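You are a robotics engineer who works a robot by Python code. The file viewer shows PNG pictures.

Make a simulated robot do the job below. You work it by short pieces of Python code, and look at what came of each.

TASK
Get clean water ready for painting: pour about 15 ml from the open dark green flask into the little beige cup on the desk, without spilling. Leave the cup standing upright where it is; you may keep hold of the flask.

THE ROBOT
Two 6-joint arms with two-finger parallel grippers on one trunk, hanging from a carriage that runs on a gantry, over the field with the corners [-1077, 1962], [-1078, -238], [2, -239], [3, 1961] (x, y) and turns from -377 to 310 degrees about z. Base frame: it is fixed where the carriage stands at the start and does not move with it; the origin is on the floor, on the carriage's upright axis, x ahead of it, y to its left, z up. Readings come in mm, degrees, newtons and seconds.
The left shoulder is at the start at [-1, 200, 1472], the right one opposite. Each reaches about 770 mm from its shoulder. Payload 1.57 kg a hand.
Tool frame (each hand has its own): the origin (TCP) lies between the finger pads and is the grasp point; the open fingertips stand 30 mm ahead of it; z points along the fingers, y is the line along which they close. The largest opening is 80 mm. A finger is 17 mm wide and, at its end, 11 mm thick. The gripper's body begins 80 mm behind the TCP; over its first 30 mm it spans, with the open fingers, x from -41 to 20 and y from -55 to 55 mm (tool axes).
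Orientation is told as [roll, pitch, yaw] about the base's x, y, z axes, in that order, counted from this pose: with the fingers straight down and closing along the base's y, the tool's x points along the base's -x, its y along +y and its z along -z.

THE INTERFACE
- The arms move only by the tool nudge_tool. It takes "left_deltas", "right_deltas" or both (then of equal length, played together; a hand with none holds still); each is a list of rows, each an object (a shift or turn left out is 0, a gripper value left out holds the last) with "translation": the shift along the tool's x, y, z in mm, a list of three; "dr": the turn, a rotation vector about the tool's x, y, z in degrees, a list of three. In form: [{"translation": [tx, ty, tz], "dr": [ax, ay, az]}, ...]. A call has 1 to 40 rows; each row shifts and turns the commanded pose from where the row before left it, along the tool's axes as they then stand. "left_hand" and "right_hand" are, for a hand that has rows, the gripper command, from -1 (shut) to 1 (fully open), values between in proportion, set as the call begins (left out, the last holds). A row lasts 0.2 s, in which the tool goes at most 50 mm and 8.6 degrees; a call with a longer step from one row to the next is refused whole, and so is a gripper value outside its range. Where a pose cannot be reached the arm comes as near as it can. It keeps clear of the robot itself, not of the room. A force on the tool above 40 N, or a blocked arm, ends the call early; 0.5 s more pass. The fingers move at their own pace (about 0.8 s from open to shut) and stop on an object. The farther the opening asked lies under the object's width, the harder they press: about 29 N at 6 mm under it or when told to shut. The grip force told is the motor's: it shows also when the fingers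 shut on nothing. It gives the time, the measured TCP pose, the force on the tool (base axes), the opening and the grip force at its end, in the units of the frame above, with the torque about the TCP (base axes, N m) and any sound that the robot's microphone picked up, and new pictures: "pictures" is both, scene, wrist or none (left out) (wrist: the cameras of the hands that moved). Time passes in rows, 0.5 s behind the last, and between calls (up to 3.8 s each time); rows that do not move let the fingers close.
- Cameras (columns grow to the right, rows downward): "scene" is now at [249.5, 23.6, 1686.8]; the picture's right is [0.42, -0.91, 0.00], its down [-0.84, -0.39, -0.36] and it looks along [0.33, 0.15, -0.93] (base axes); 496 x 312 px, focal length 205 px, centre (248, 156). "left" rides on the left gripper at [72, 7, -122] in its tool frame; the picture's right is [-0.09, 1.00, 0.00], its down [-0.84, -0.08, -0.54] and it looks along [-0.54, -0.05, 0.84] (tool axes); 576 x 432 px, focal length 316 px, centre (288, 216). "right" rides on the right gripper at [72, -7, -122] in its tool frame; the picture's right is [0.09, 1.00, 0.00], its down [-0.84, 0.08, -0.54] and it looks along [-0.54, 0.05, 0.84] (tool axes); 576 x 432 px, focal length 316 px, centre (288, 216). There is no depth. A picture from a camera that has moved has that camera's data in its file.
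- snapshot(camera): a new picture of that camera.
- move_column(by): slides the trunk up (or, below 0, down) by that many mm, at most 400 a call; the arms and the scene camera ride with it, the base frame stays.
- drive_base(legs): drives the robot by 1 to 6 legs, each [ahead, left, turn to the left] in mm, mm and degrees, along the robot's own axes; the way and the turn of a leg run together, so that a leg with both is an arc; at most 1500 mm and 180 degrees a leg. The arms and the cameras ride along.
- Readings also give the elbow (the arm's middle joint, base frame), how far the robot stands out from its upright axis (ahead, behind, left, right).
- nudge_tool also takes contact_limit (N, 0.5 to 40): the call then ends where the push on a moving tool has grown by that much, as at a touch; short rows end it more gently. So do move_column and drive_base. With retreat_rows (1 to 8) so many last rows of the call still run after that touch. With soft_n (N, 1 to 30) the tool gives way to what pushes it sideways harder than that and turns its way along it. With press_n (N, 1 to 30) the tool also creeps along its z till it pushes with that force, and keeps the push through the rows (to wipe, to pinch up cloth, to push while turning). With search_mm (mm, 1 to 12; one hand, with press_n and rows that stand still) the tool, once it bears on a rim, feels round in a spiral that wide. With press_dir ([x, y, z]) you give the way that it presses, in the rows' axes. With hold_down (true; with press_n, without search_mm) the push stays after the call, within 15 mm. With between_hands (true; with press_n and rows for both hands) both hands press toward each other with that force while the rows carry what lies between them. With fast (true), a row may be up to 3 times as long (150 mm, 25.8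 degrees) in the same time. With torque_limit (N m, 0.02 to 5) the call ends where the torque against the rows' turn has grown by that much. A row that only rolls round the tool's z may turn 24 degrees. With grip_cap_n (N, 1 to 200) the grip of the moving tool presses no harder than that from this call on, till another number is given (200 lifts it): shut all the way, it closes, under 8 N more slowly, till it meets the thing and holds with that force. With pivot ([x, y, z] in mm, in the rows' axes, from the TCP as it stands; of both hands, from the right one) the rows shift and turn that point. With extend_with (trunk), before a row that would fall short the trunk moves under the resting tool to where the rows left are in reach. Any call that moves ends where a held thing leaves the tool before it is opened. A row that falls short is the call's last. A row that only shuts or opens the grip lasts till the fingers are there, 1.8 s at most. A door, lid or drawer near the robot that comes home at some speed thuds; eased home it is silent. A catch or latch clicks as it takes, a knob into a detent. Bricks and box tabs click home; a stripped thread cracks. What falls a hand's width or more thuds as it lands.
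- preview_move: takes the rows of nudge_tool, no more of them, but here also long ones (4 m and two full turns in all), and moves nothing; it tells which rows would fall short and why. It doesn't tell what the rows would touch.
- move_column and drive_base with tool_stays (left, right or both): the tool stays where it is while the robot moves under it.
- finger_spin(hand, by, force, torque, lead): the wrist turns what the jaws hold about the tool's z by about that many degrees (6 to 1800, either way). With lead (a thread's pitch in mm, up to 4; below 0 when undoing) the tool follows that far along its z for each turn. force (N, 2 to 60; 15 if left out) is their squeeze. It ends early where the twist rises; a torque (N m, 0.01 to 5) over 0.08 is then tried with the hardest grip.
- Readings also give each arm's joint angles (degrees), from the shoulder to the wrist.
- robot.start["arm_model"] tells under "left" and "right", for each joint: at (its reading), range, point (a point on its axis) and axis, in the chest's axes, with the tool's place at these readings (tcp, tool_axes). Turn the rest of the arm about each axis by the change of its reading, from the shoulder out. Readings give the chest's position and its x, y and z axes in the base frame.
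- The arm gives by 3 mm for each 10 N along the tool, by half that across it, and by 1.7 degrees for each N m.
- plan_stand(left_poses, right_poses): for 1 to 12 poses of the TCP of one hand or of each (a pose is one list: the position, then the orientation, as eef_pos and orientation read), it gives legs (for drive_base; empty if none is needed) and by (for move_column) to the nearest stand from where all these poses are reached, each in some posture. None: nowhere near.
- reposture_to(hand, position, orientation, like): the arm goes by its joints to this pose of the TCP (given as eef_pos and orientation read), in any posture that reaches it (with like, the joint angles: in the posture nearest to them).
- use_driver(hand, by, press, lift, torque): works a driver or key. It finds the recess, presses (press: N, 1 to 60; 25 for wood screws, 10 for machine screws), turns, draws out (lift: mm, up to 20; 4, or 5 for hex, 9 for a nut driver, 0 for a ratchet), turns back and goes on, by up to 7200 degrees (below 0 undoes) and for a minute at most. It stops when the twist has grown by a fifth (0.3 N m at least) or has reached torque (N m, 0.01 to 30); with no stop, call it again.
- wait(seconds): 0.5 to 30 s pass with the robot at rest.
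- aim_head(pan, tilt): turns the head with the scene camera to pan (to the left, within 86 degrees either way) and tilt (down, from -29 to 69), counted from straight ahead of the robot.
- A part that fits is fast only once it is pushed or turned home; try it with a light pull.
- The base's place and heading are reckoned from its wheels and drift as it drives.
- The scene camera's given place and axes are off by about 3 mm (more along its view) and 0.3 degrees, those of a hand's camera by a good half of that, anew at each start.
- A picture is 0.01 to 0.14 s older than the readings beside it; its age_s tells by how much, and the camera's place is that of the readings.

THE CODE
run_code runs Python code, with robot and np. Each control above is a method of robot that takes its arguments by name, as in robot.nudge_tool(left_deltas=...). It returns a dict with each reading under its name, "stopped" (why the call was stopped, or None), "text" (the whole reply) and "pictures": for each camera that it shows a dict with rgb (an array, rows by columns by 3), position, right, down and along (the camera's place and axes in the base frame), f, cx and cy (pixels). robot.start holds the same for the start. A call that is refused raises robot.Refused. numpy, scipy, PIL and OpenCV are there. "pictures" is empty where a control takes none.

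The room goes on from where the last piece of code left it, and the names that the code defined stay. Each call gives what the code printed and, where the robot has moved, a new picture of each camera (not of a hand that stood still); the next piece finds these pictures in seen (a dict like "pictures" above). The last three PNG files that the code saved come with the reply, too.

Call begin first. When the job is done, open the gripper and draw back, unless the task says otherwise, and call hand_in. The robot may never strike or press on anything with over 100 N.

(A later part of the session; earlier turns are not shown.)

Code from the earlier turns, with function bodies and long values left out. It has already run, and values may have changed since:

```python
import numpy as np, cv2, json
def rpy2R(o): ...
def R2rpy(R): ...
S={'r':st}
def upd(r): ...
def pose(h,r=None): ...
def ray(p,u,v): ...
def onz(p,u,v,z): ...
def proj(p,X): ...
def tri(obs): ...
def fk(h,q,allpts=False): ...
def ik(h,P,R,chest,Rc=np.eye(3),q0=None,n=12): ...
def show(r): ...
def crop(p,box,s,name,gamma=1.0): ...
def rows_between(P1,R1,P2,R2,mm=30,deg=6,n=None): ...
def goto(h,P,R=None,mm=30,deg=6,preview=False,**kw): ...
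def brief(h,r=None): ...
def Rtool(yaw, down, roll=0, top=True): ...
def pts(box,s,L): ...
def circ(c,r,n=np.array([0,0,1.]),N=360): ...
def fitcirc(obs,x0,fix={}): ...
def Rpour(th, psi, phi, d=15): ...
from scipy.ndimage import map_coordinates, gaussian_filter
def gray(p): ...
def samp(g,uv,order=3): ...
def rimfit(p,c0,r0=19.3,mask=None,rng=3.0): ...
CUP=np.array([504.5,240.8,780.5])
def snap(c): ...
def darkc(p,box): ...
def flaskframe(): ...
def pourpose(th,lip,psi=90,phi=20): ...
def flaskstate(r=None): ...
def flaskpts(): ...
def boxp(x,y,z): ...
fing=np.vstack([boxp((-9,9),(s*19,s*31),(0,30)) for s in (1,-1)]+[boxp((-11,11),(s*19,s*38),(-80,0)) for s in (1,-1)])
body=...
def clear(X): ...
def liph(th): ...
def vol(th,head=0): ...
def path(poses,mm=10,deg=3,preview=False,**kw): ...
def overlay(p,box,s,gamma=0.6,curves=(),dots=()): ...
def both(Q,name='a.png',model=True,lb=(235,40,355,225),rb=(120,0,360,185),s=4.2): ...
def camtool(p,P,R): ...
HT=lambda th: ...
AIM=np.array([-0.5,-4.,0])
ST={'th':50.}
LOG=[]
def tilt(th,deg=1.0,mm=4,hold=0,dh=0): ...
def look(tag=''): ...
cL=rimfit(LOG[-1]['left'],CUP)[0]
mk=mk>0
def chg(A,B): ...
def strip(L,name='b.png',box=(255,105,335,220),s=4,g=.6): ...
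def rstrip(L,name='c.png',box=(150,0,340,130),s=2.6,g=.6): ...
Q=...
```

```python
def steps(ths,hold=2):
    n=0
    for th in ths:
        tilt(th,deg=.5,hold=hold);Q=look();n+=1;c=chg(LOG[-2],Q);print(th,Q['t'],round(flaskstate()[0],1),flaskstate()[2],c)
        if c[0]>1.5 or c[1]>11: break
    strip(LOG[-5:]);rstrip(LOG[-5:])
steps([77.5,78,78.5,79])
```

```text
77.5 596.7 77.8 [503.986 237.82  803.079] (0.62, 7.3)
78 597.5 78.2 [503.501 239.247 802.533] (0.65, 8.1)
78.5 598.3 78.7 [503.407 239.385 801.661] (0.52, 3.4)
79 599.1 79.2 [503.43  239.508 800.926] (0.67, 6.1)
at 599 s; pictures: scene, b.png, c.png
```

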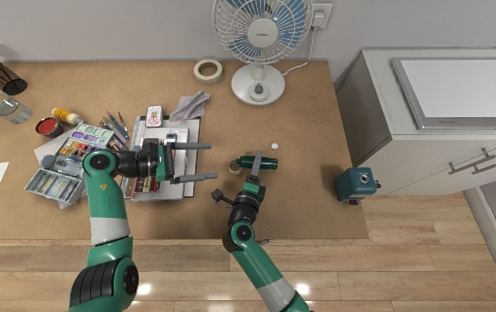

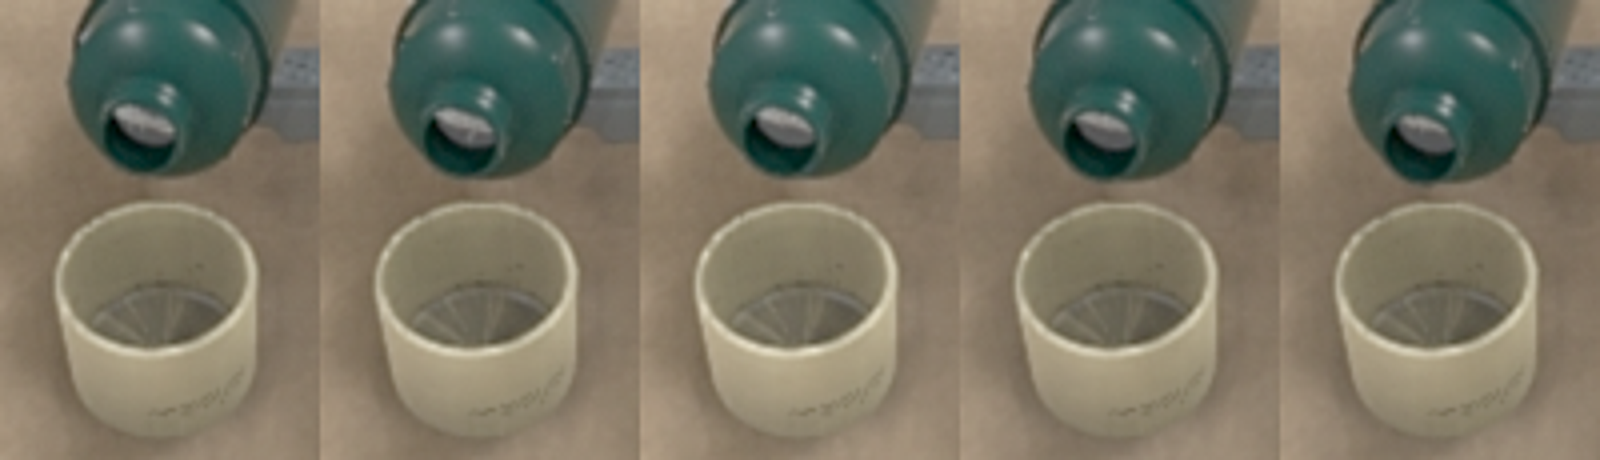

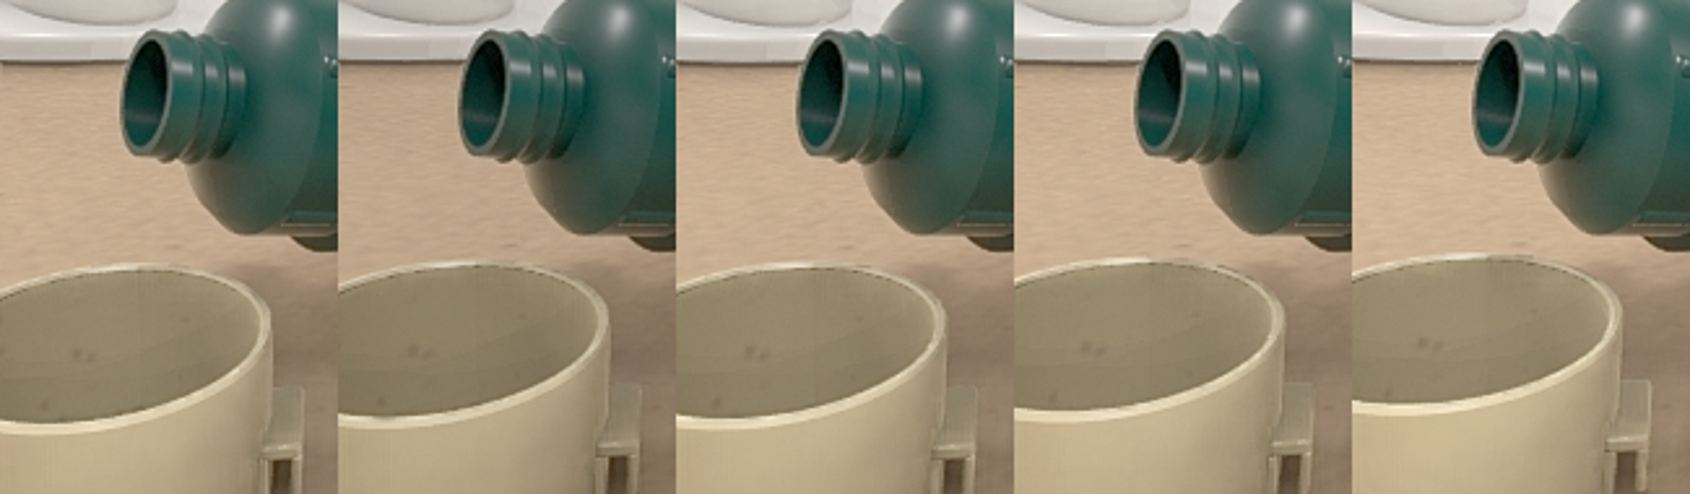

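```python
steps([79.5,80,80.5,81])
```

```text
79.5 600.1 79.7 [504.336 238.227 800.735] (0.69, 11.9)
at 600 s; pictures: scene, b.png, c.png
```

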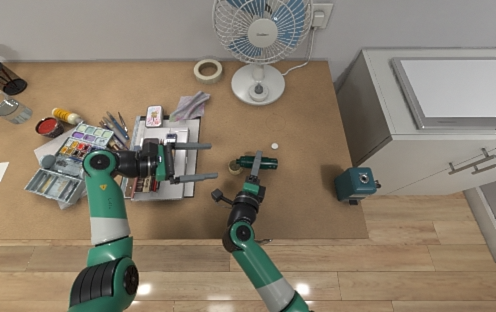

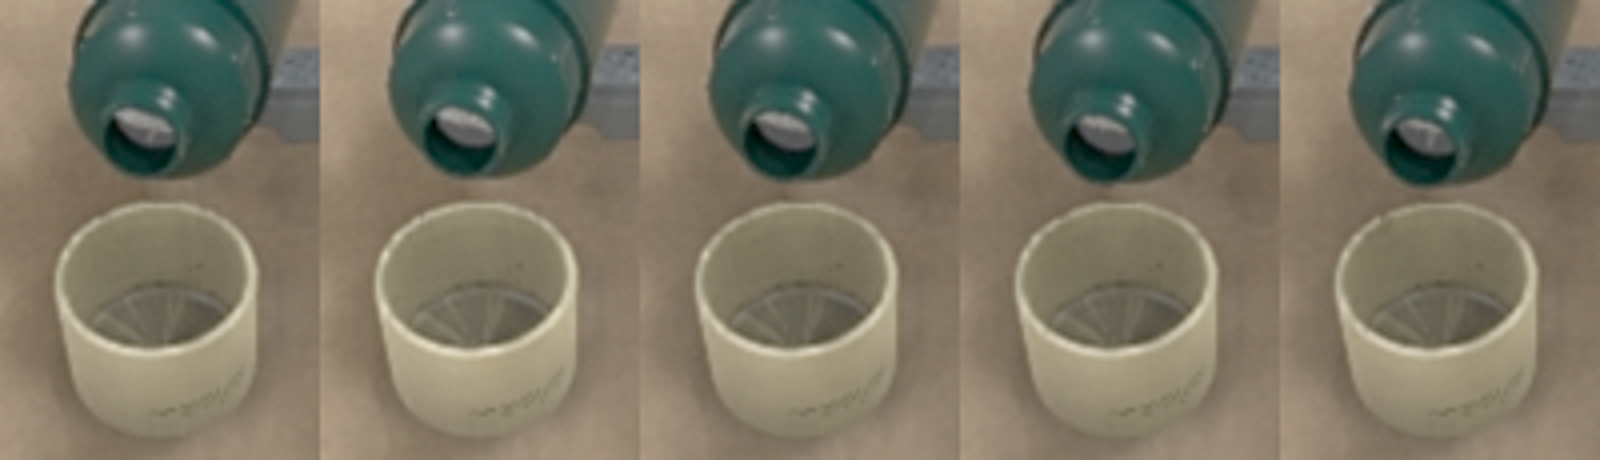

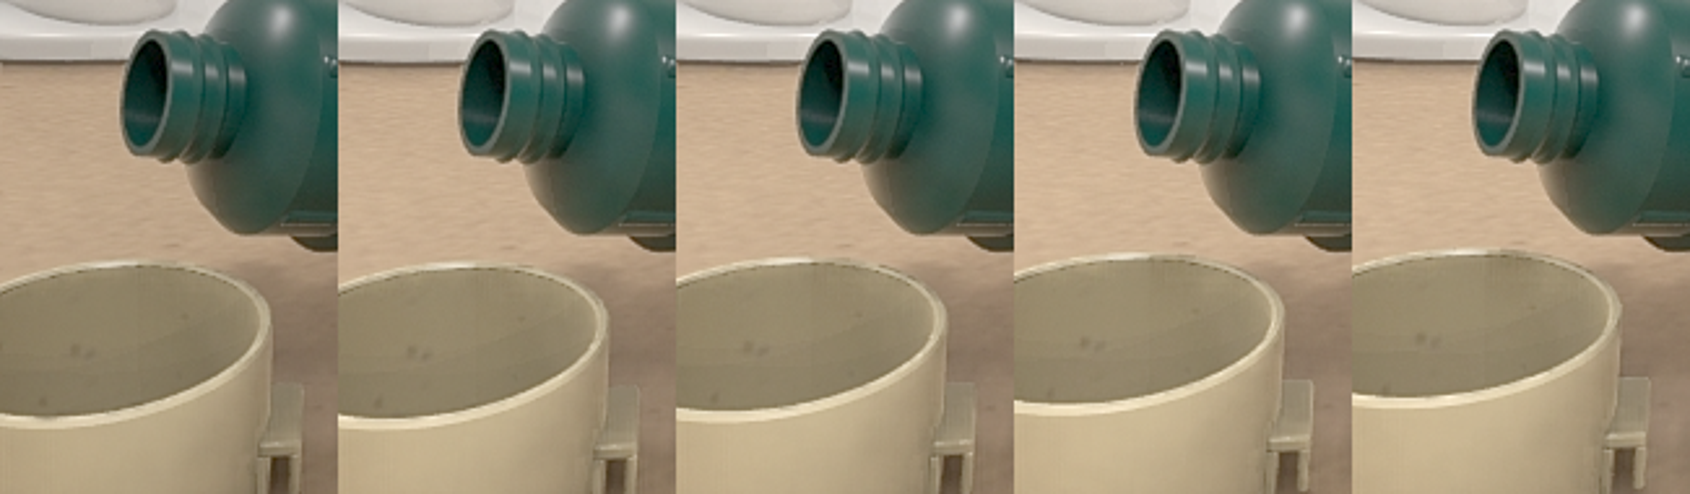

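```python
mk=np.zeros((432,576),np.uint8);cv2.fillPoly(mk,[np.round(proj(LOG[-1]['left'],circ(cL,14.5))-.5).astype(np.int32)],1);mk=mk>0
steps([80,80.5,81,81.5])
```

```text
80 601.2 80.2 [503.664 238.833 801.5  ] (0.49, 2.6)
80.5 602.0 80.7 [503.678 238.942 800.746] (0.62, 3.3)
81 602.8 81.2 [503.482 239.055 799.893] (0.64, 4.5)
81.5 603.6 81.8 [503.494 239.155 800.139] (0.53, 2.3)
at 604 s; pictures: scene, b.png, c.png
```

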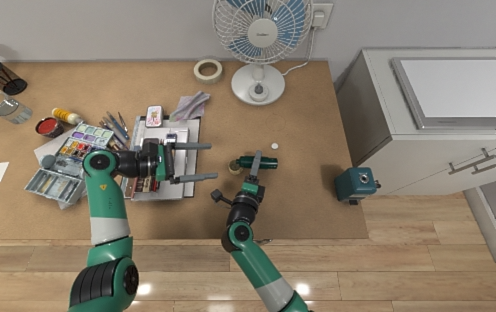

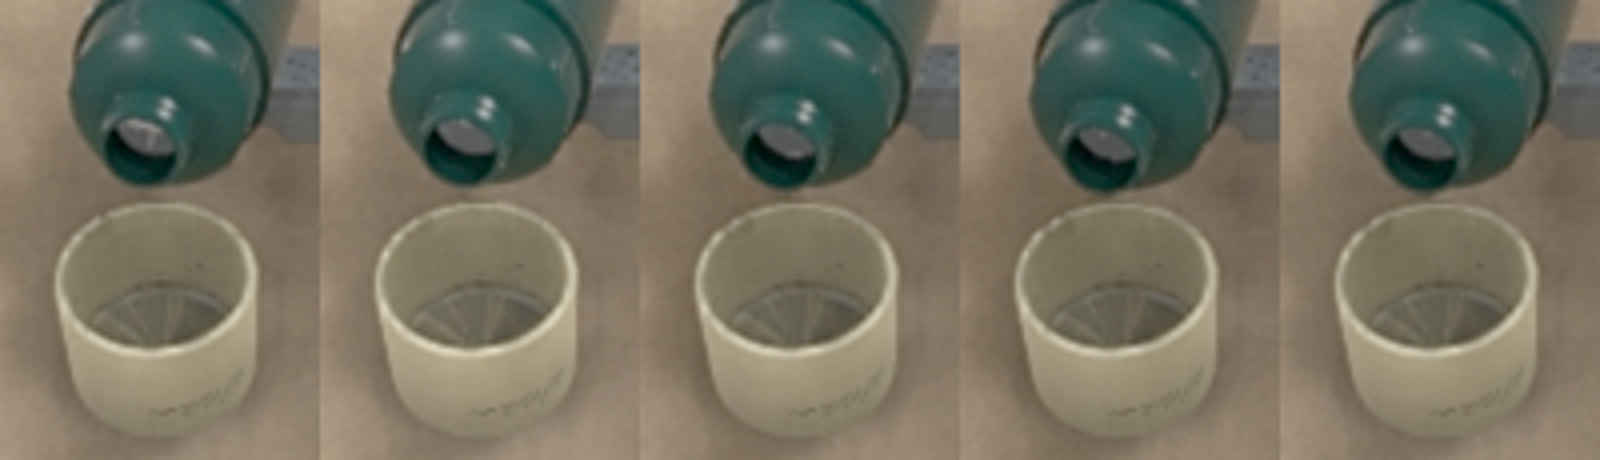

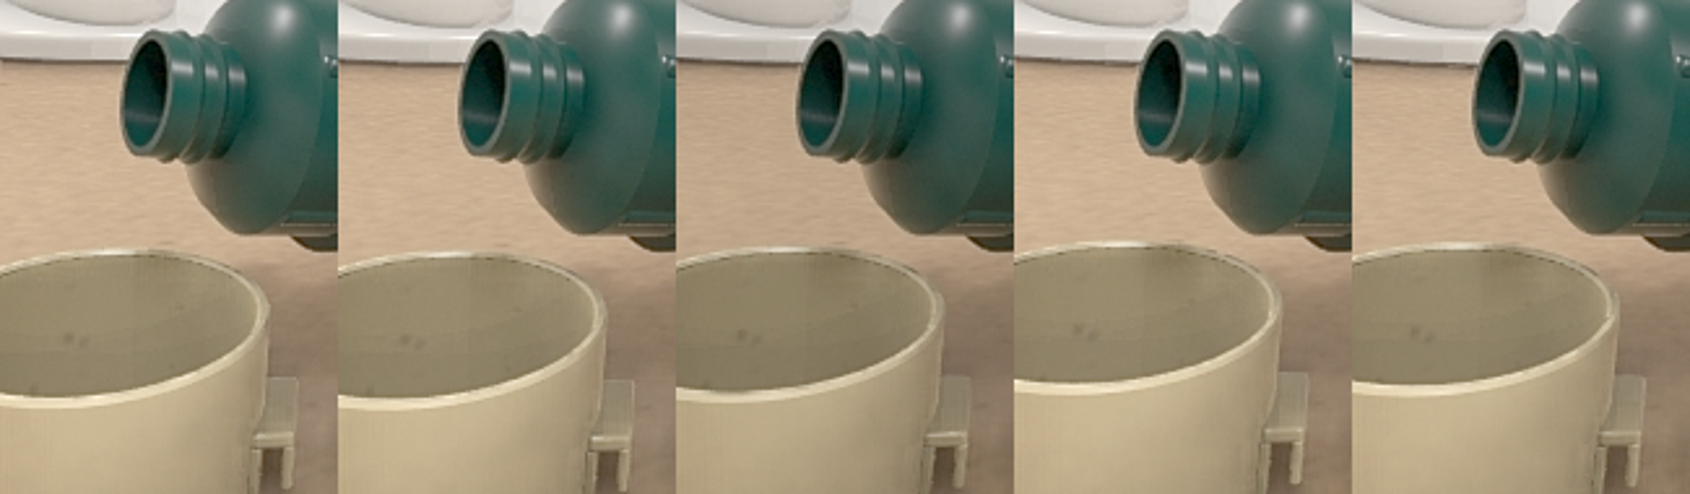

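```python
steps([82,82.5,83,83.5])
```

```text
82 604.6 82.3 [503.499 239.248 799.266] (0.63, 6.0)
82.5 605.4 82.7 [503.713 237.031 799.419] (0.94, 8.6)
83 606.2 83.2 [503.409 237.236 798.684] (0.78, 6.0)
83.5 607.0 83.7 [502.703 238.924 799.312] (0.62, 2.6)
at 607 s; pictures: scene, b.png, c.png
```

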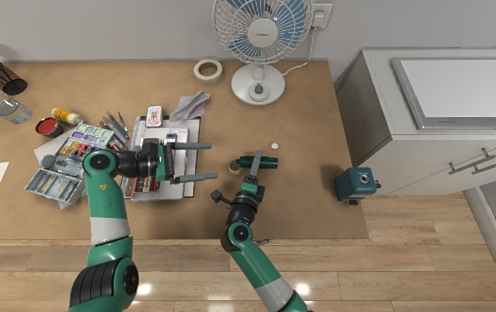

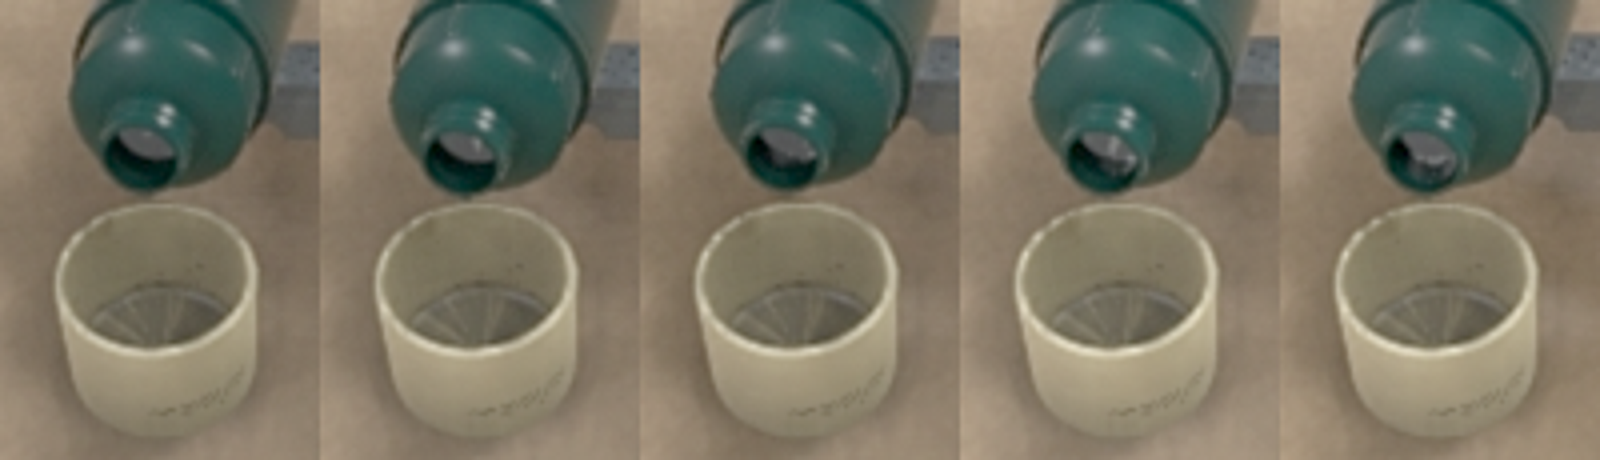

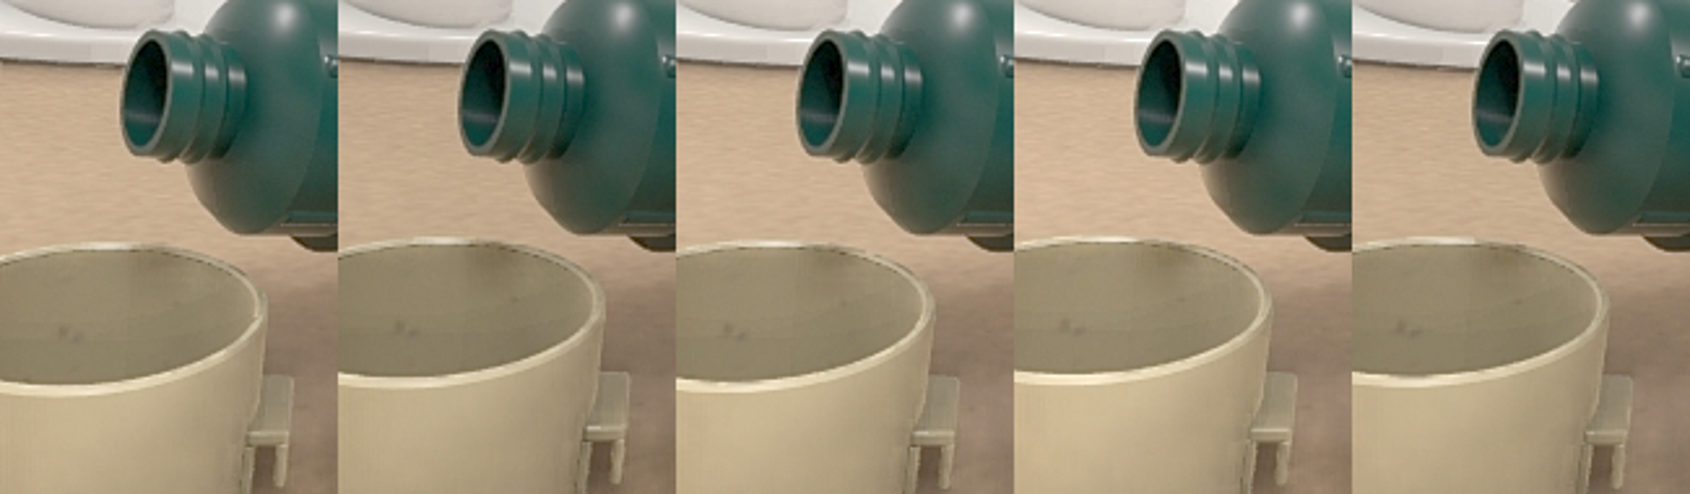

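```python
steps([84,84.5],hold=3)
```

```text
84 609.0 84.2 [502.809 238.995 798.546] (0.73, 5.6)
84.5 610.0 84.6 [502.818 238.969 798.812] (0.37, 1.9)
at 610 s; pictures: scene, b.png, c.png
```

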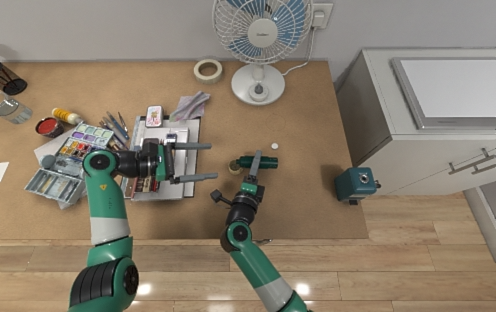

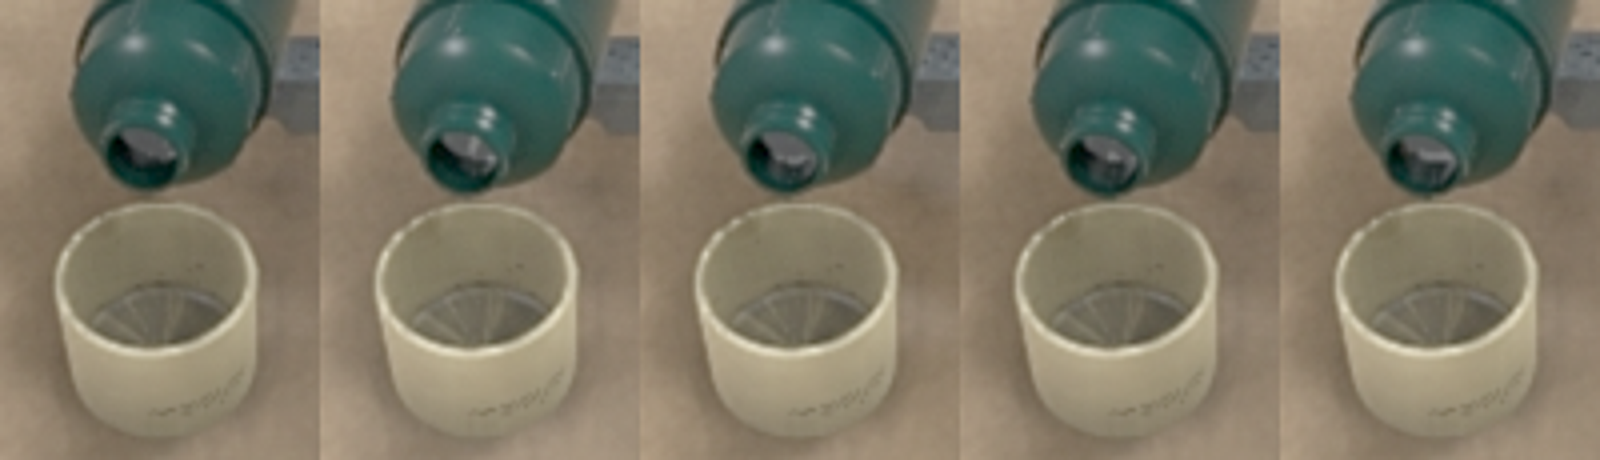

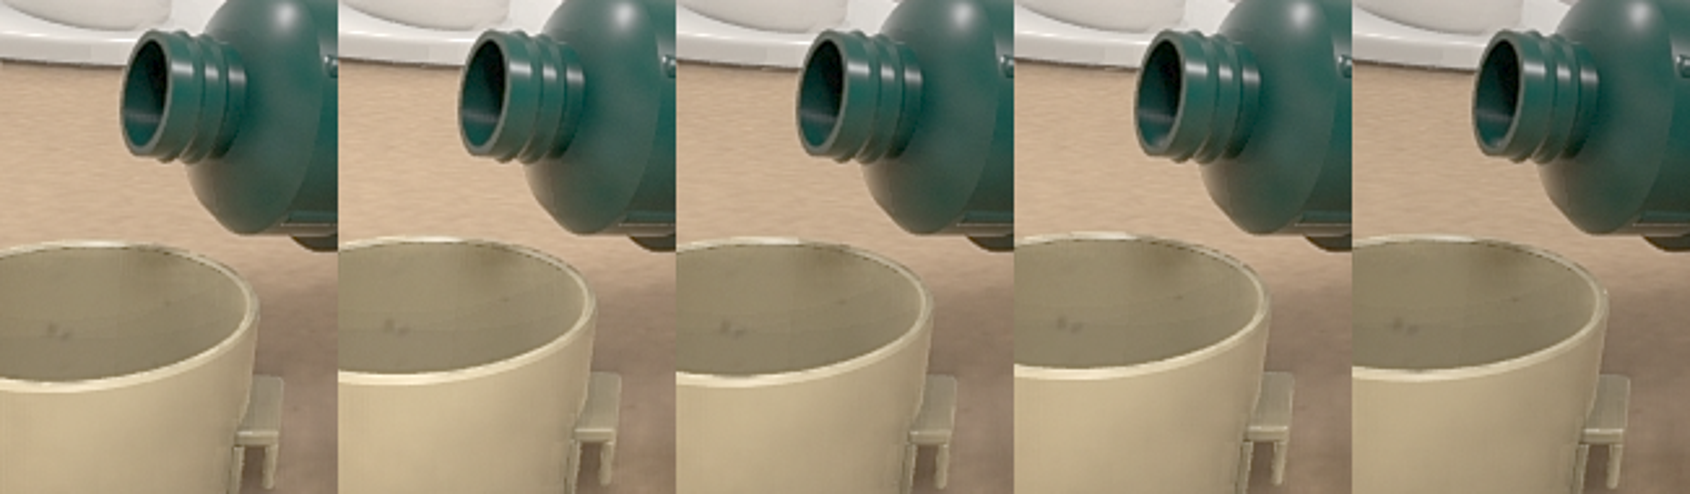

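```python
AIM=np.array([-0.3,-3.,0])
steps([85,85.5],hold=3)
```

```text
85 611.0 85.1 [504.62  239.643 797.366] (1.29, 14.5)
at 611 s; pictures: scene, b.png, c.png
```

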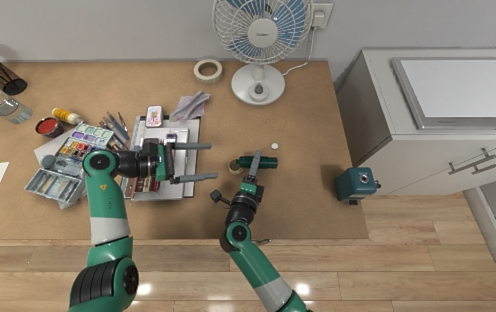

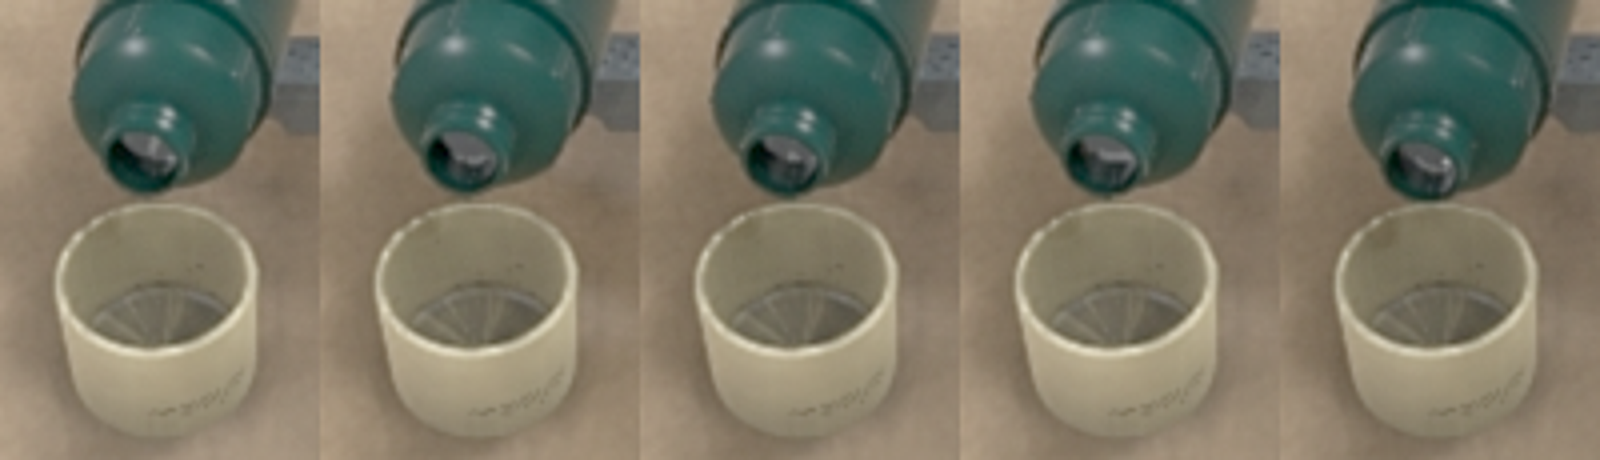

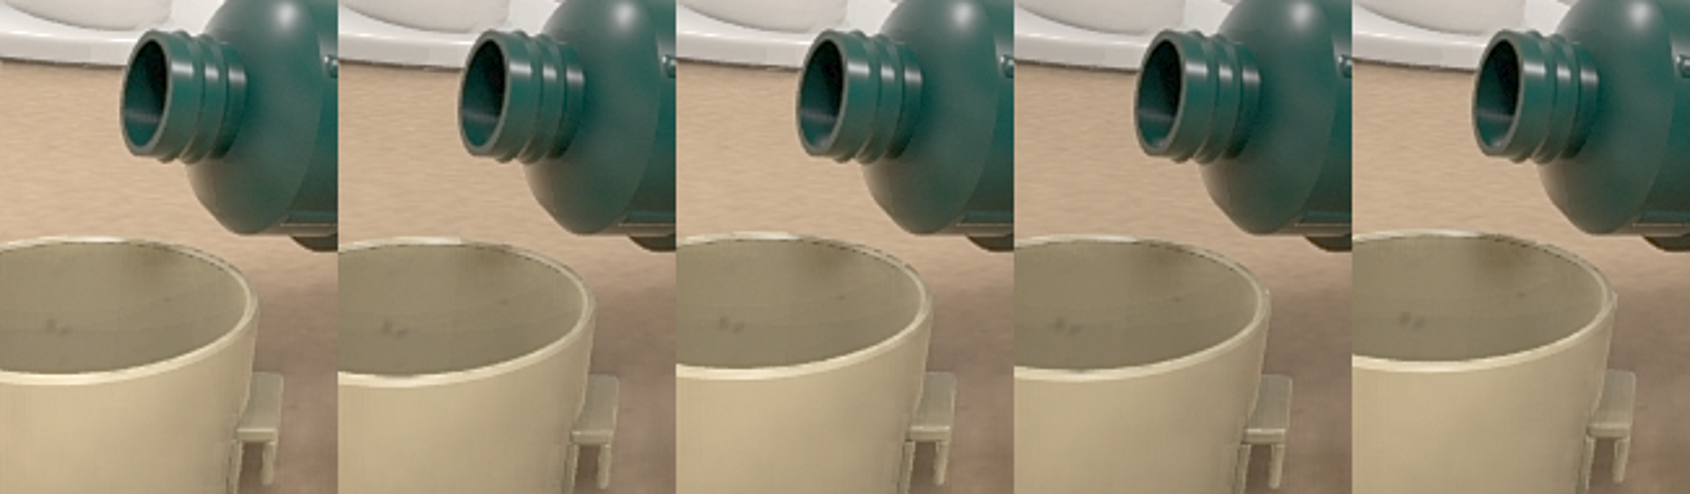

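```python
steps([85.5,86],hold=3)
```

```text
85.5 612.2 85.7 [505.823 239.998 797.606] (5.7, 130.6)
at 612 s; pictures: scene, b.png, c.png
```

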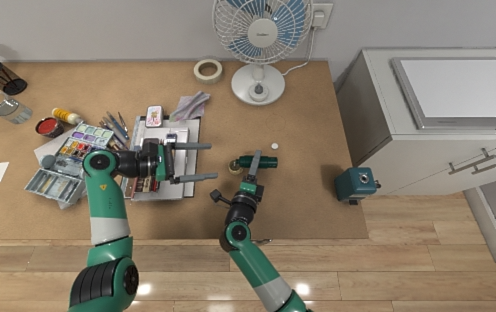

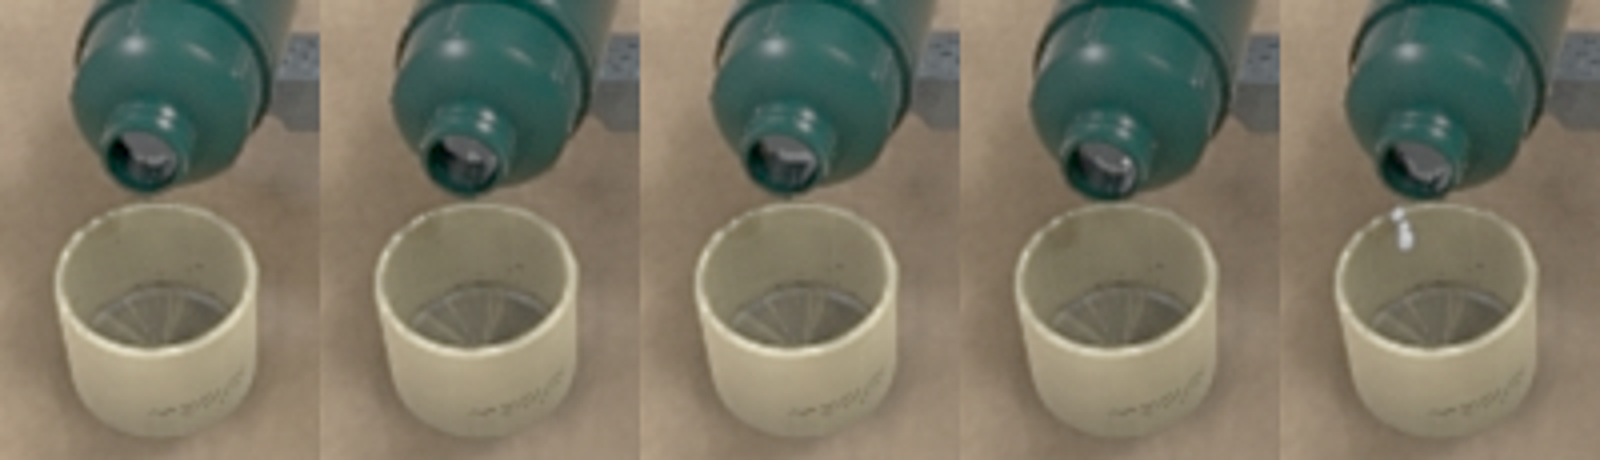

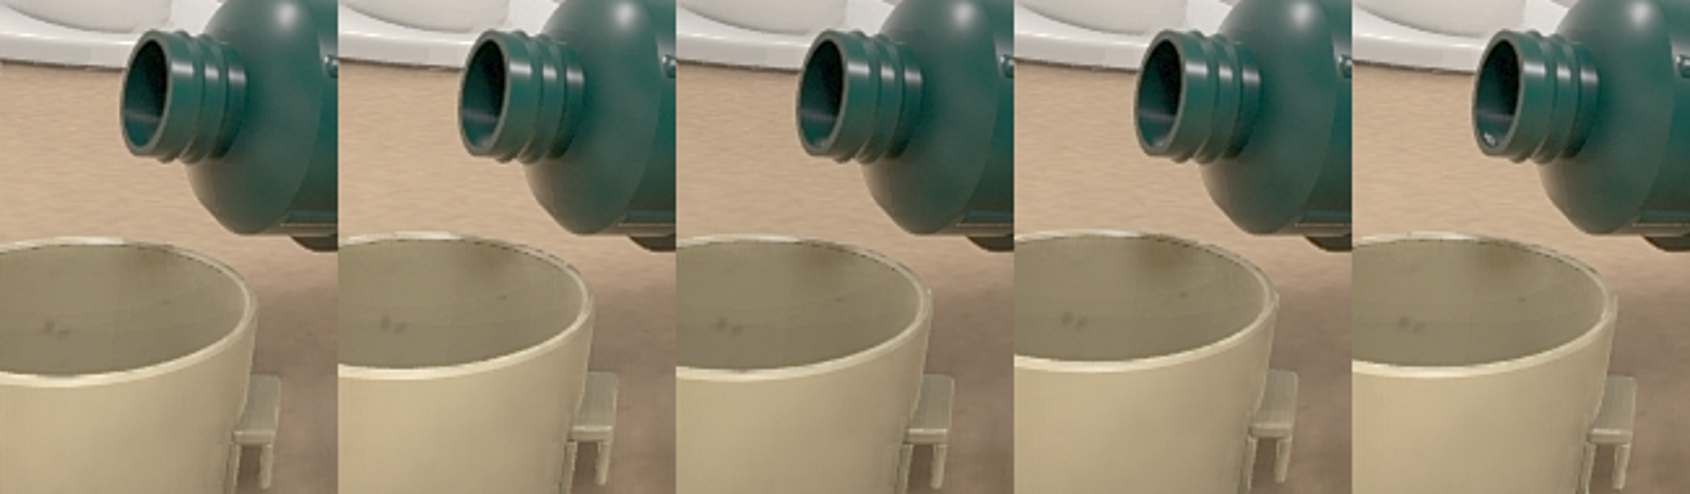

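```python
for i in range(4):
    if i: upd(robot.wait(seconds=0.5))
    Q=look();print(Q['t'])
strip(LOG[-5:]);rstrip(LOG[-5:])
```

```text
612.2
612.9
613.4
613.9
at 614 s; pictures: scene, b.png, c.png
```

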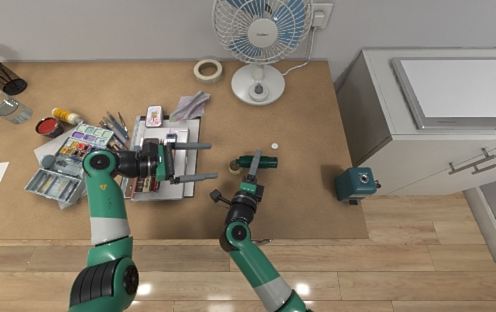

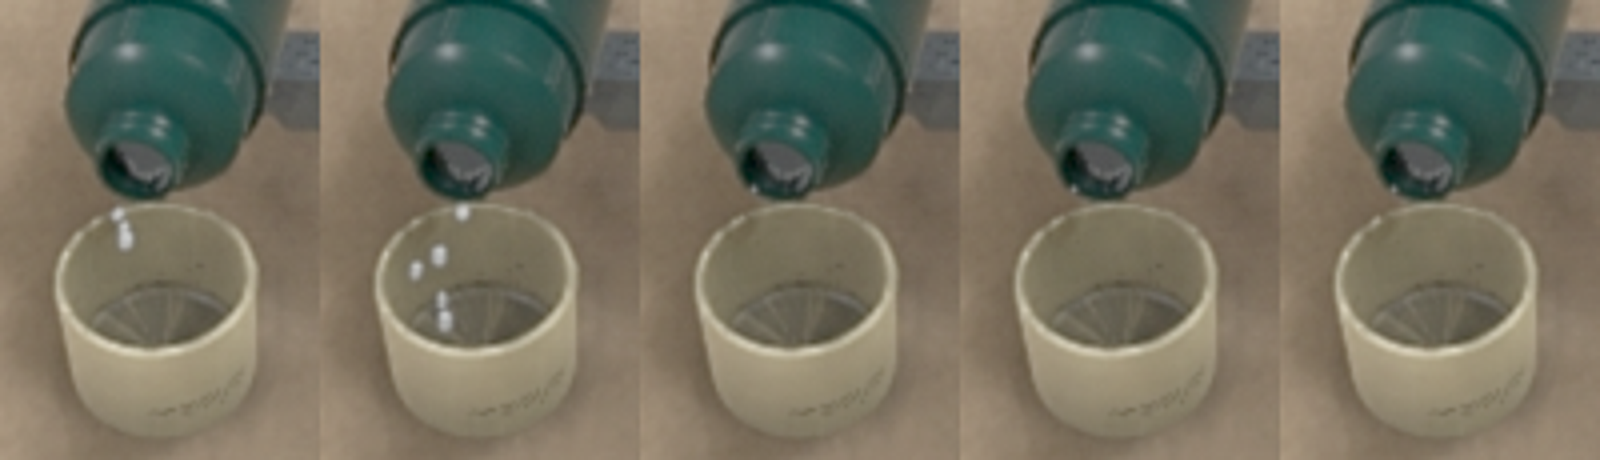

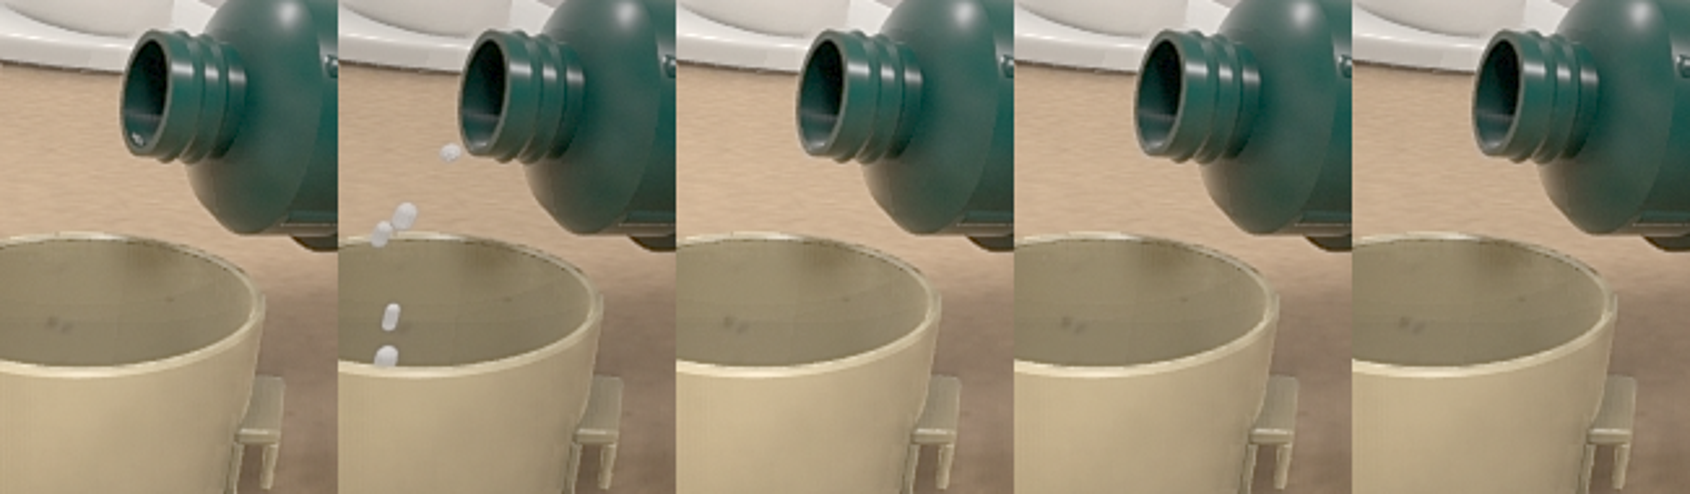

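```python
Q=LOG[-4]
print(Q['left']['age_s'],Q['right']['age_s'])
Ld=[(290.5,158),(284.75,168.75),(279,172.25),(285.25,180),(286.25,185)];Rd=[(281.2,43.1),(257.3,25.8),(250,16.5),(218.5,20.4),(202.7,18.5)]
cl=rimfit(Q['left'],CUP)[0];cr=rimfit(Q['right'],CUP,mask=lambda t:(t<20)|(t>160),rng=4);print(cl,cr[:2],cr[3])
for l,r_ in zip(Ld,Rd):
    X,e=tri([(Q['left'],*l),(Q['right'],*r_)]);print(X-cl,np.round(e,1))
X,e=tri([(Q['left'],255+(462-320)/4,105+167/4),(Q['right'],303.8,55.8)]);print('mouth',X-cl,e)
both(Q,'a.png',rb=(150,0,360,185),s=4)
for d in (-3,-6,-9,-11):
  for th in (86,90):
    P,R=pourpose(th,CUP+[-2.5,d,HT(th)-1],phi=15);print(d,th,clear(P+flaskpts()@R.T))
```

```text
0.041 0.043
[503.641 239.861 780.5  ] (array([504.413, 242.275, 780.5  ]), np.float64(19.462527387872406)) 0.671634614087008
[ 1.161  1.366 18.317] [1.7 4.5]
[5.784 4.145 8.674] [1.4 3.8]
[10.645  5.049  4.428] [1.5 4.2]
[ 6.573  4.188 -5.289] [1.2 3.5]
[  6.125   4.536 -10.956] [0.8 2.6]
mouth [ 1.501 -2.004 26.012] [np.float64(2.4750492038121625), np.float64(6.158601555683596)]
-3 86 (np.float64(26.9), np.float64(4.1))
-3 90 (np.float64(32.9), np.float64(4.4))
-6 86 (np.float64(26.9), np.float64(4.2))
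-6 90 (np.float64(32.9), np.float64(4.6))
-9 86 (np.float64(26.9), np.float64(5.5))
-9 90 (np.float64(32.9), np.float64(6.2))
-11 86 (np.float64(26.9), np.float64(6.9))
-11 90 (np.float64(32.9), np.float64(7.7))
at 614 s; pictures: a.png
```

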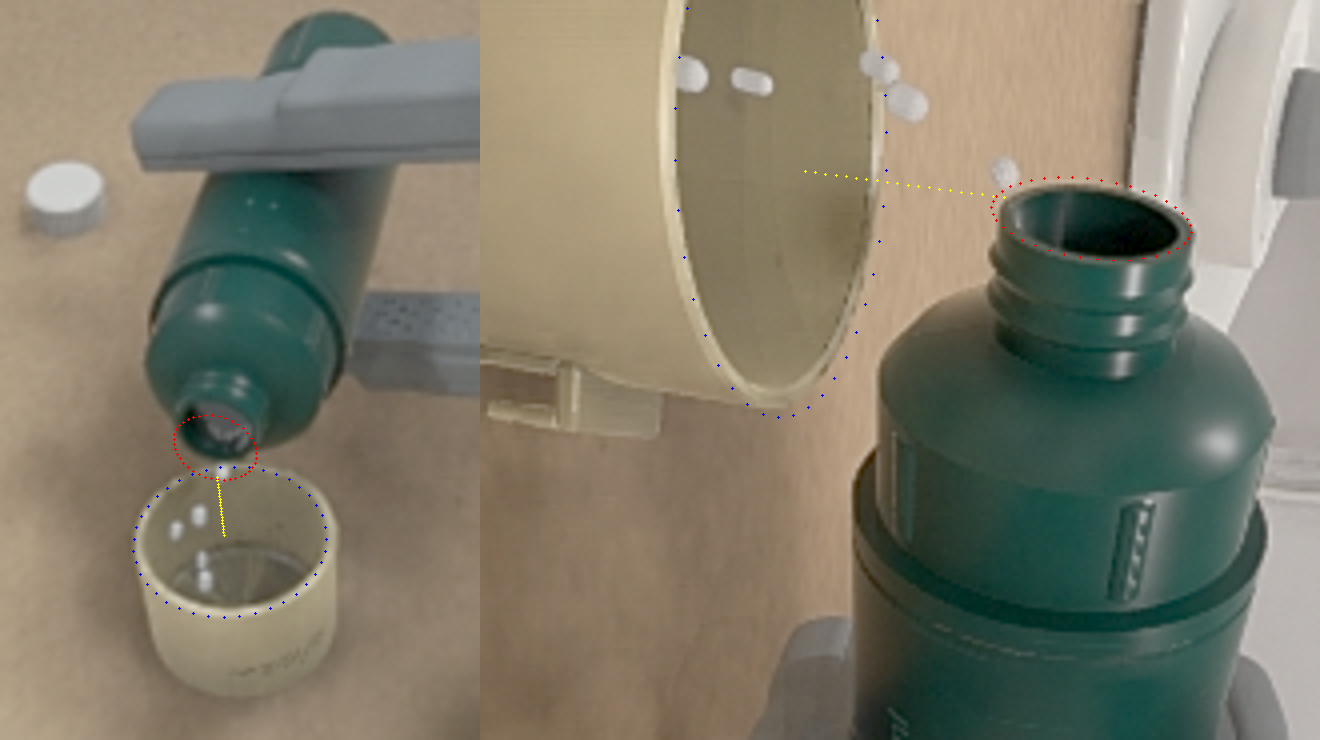

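```python
AIM=np.array([-2.0,-4.8,-0.5]);tilt(85.5,hold=1);look()
AIM=np.array([-3.6,-6.3,-1.0]);tilt(85.5,hold=1);look()
for th in (85.85,86.2):
    tilt(th,hold=1);Q=look();print(th,Q['t'],round(flaskstate()[0],2),flaskstate()[2])
upd(robot.wait(seconds=0.7));look()
strip(LOG[-5:]);rstrip(LOG[-5:])
```

```text
85.85 616.3 86.1 [500.726 236.054 795.342]
86.2 616.9 86.19 [500.627 236.045 795.235]
at 618 s; pictures: scene, right, b.png, c.png
```

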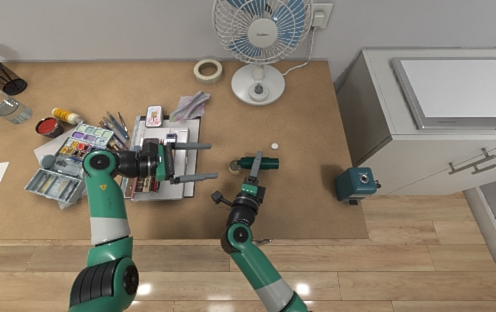

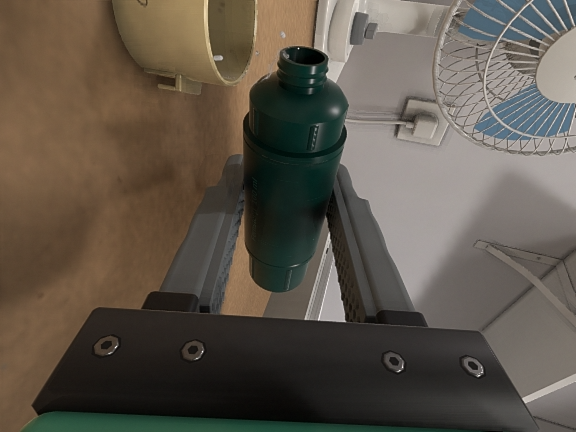

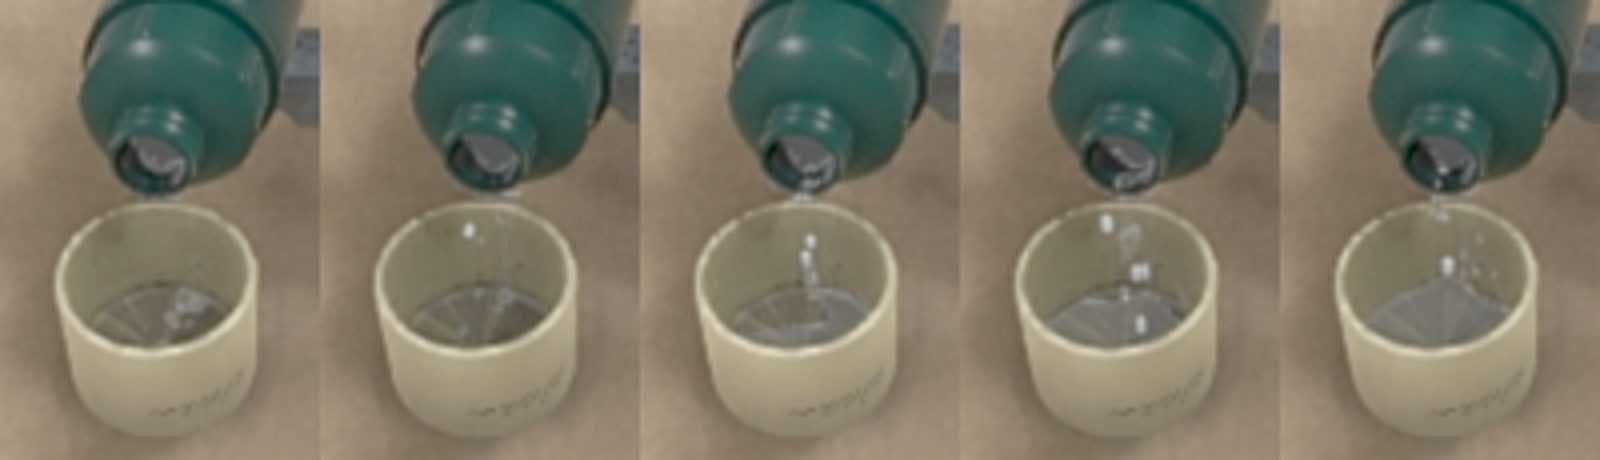

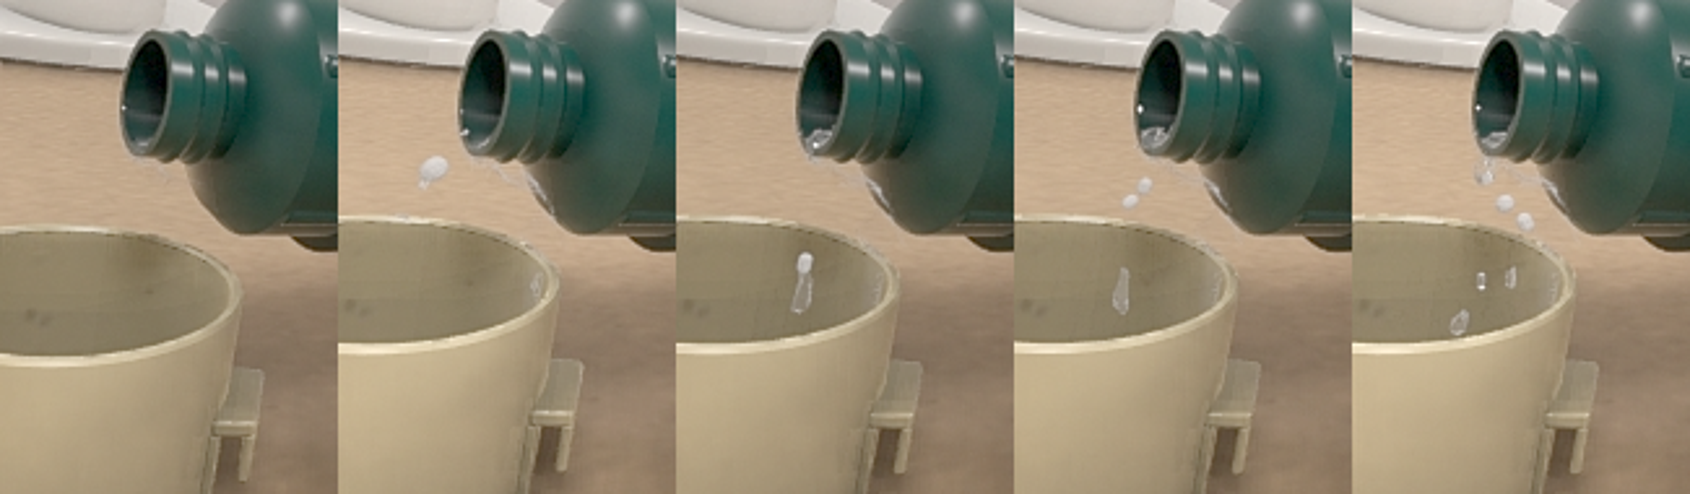

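```python
AIM=np.array([-1.5,-1.5,-0.5]);tilt(86.2,mm=2.5,hold=0);look()
for i in range(4):
    upd(robot.wait(seconds=0.6));Q=look();print(Q['t'],round(flaskstate()[0],2),flaskstate()[2])
strip(LOG[-5:]);rstrip(LOG[-5:])
```

```text
623.4 86.19 [503.827 241.845 796.535]
624.0 86.19 [503.827 241.845 796.535]
624.6 86.19 [503.827 241.845 796.535]
625.2 86.19 [503.827 241.845 796.535]
at 625 s; pictures: scene, right, b.png, c.png
```

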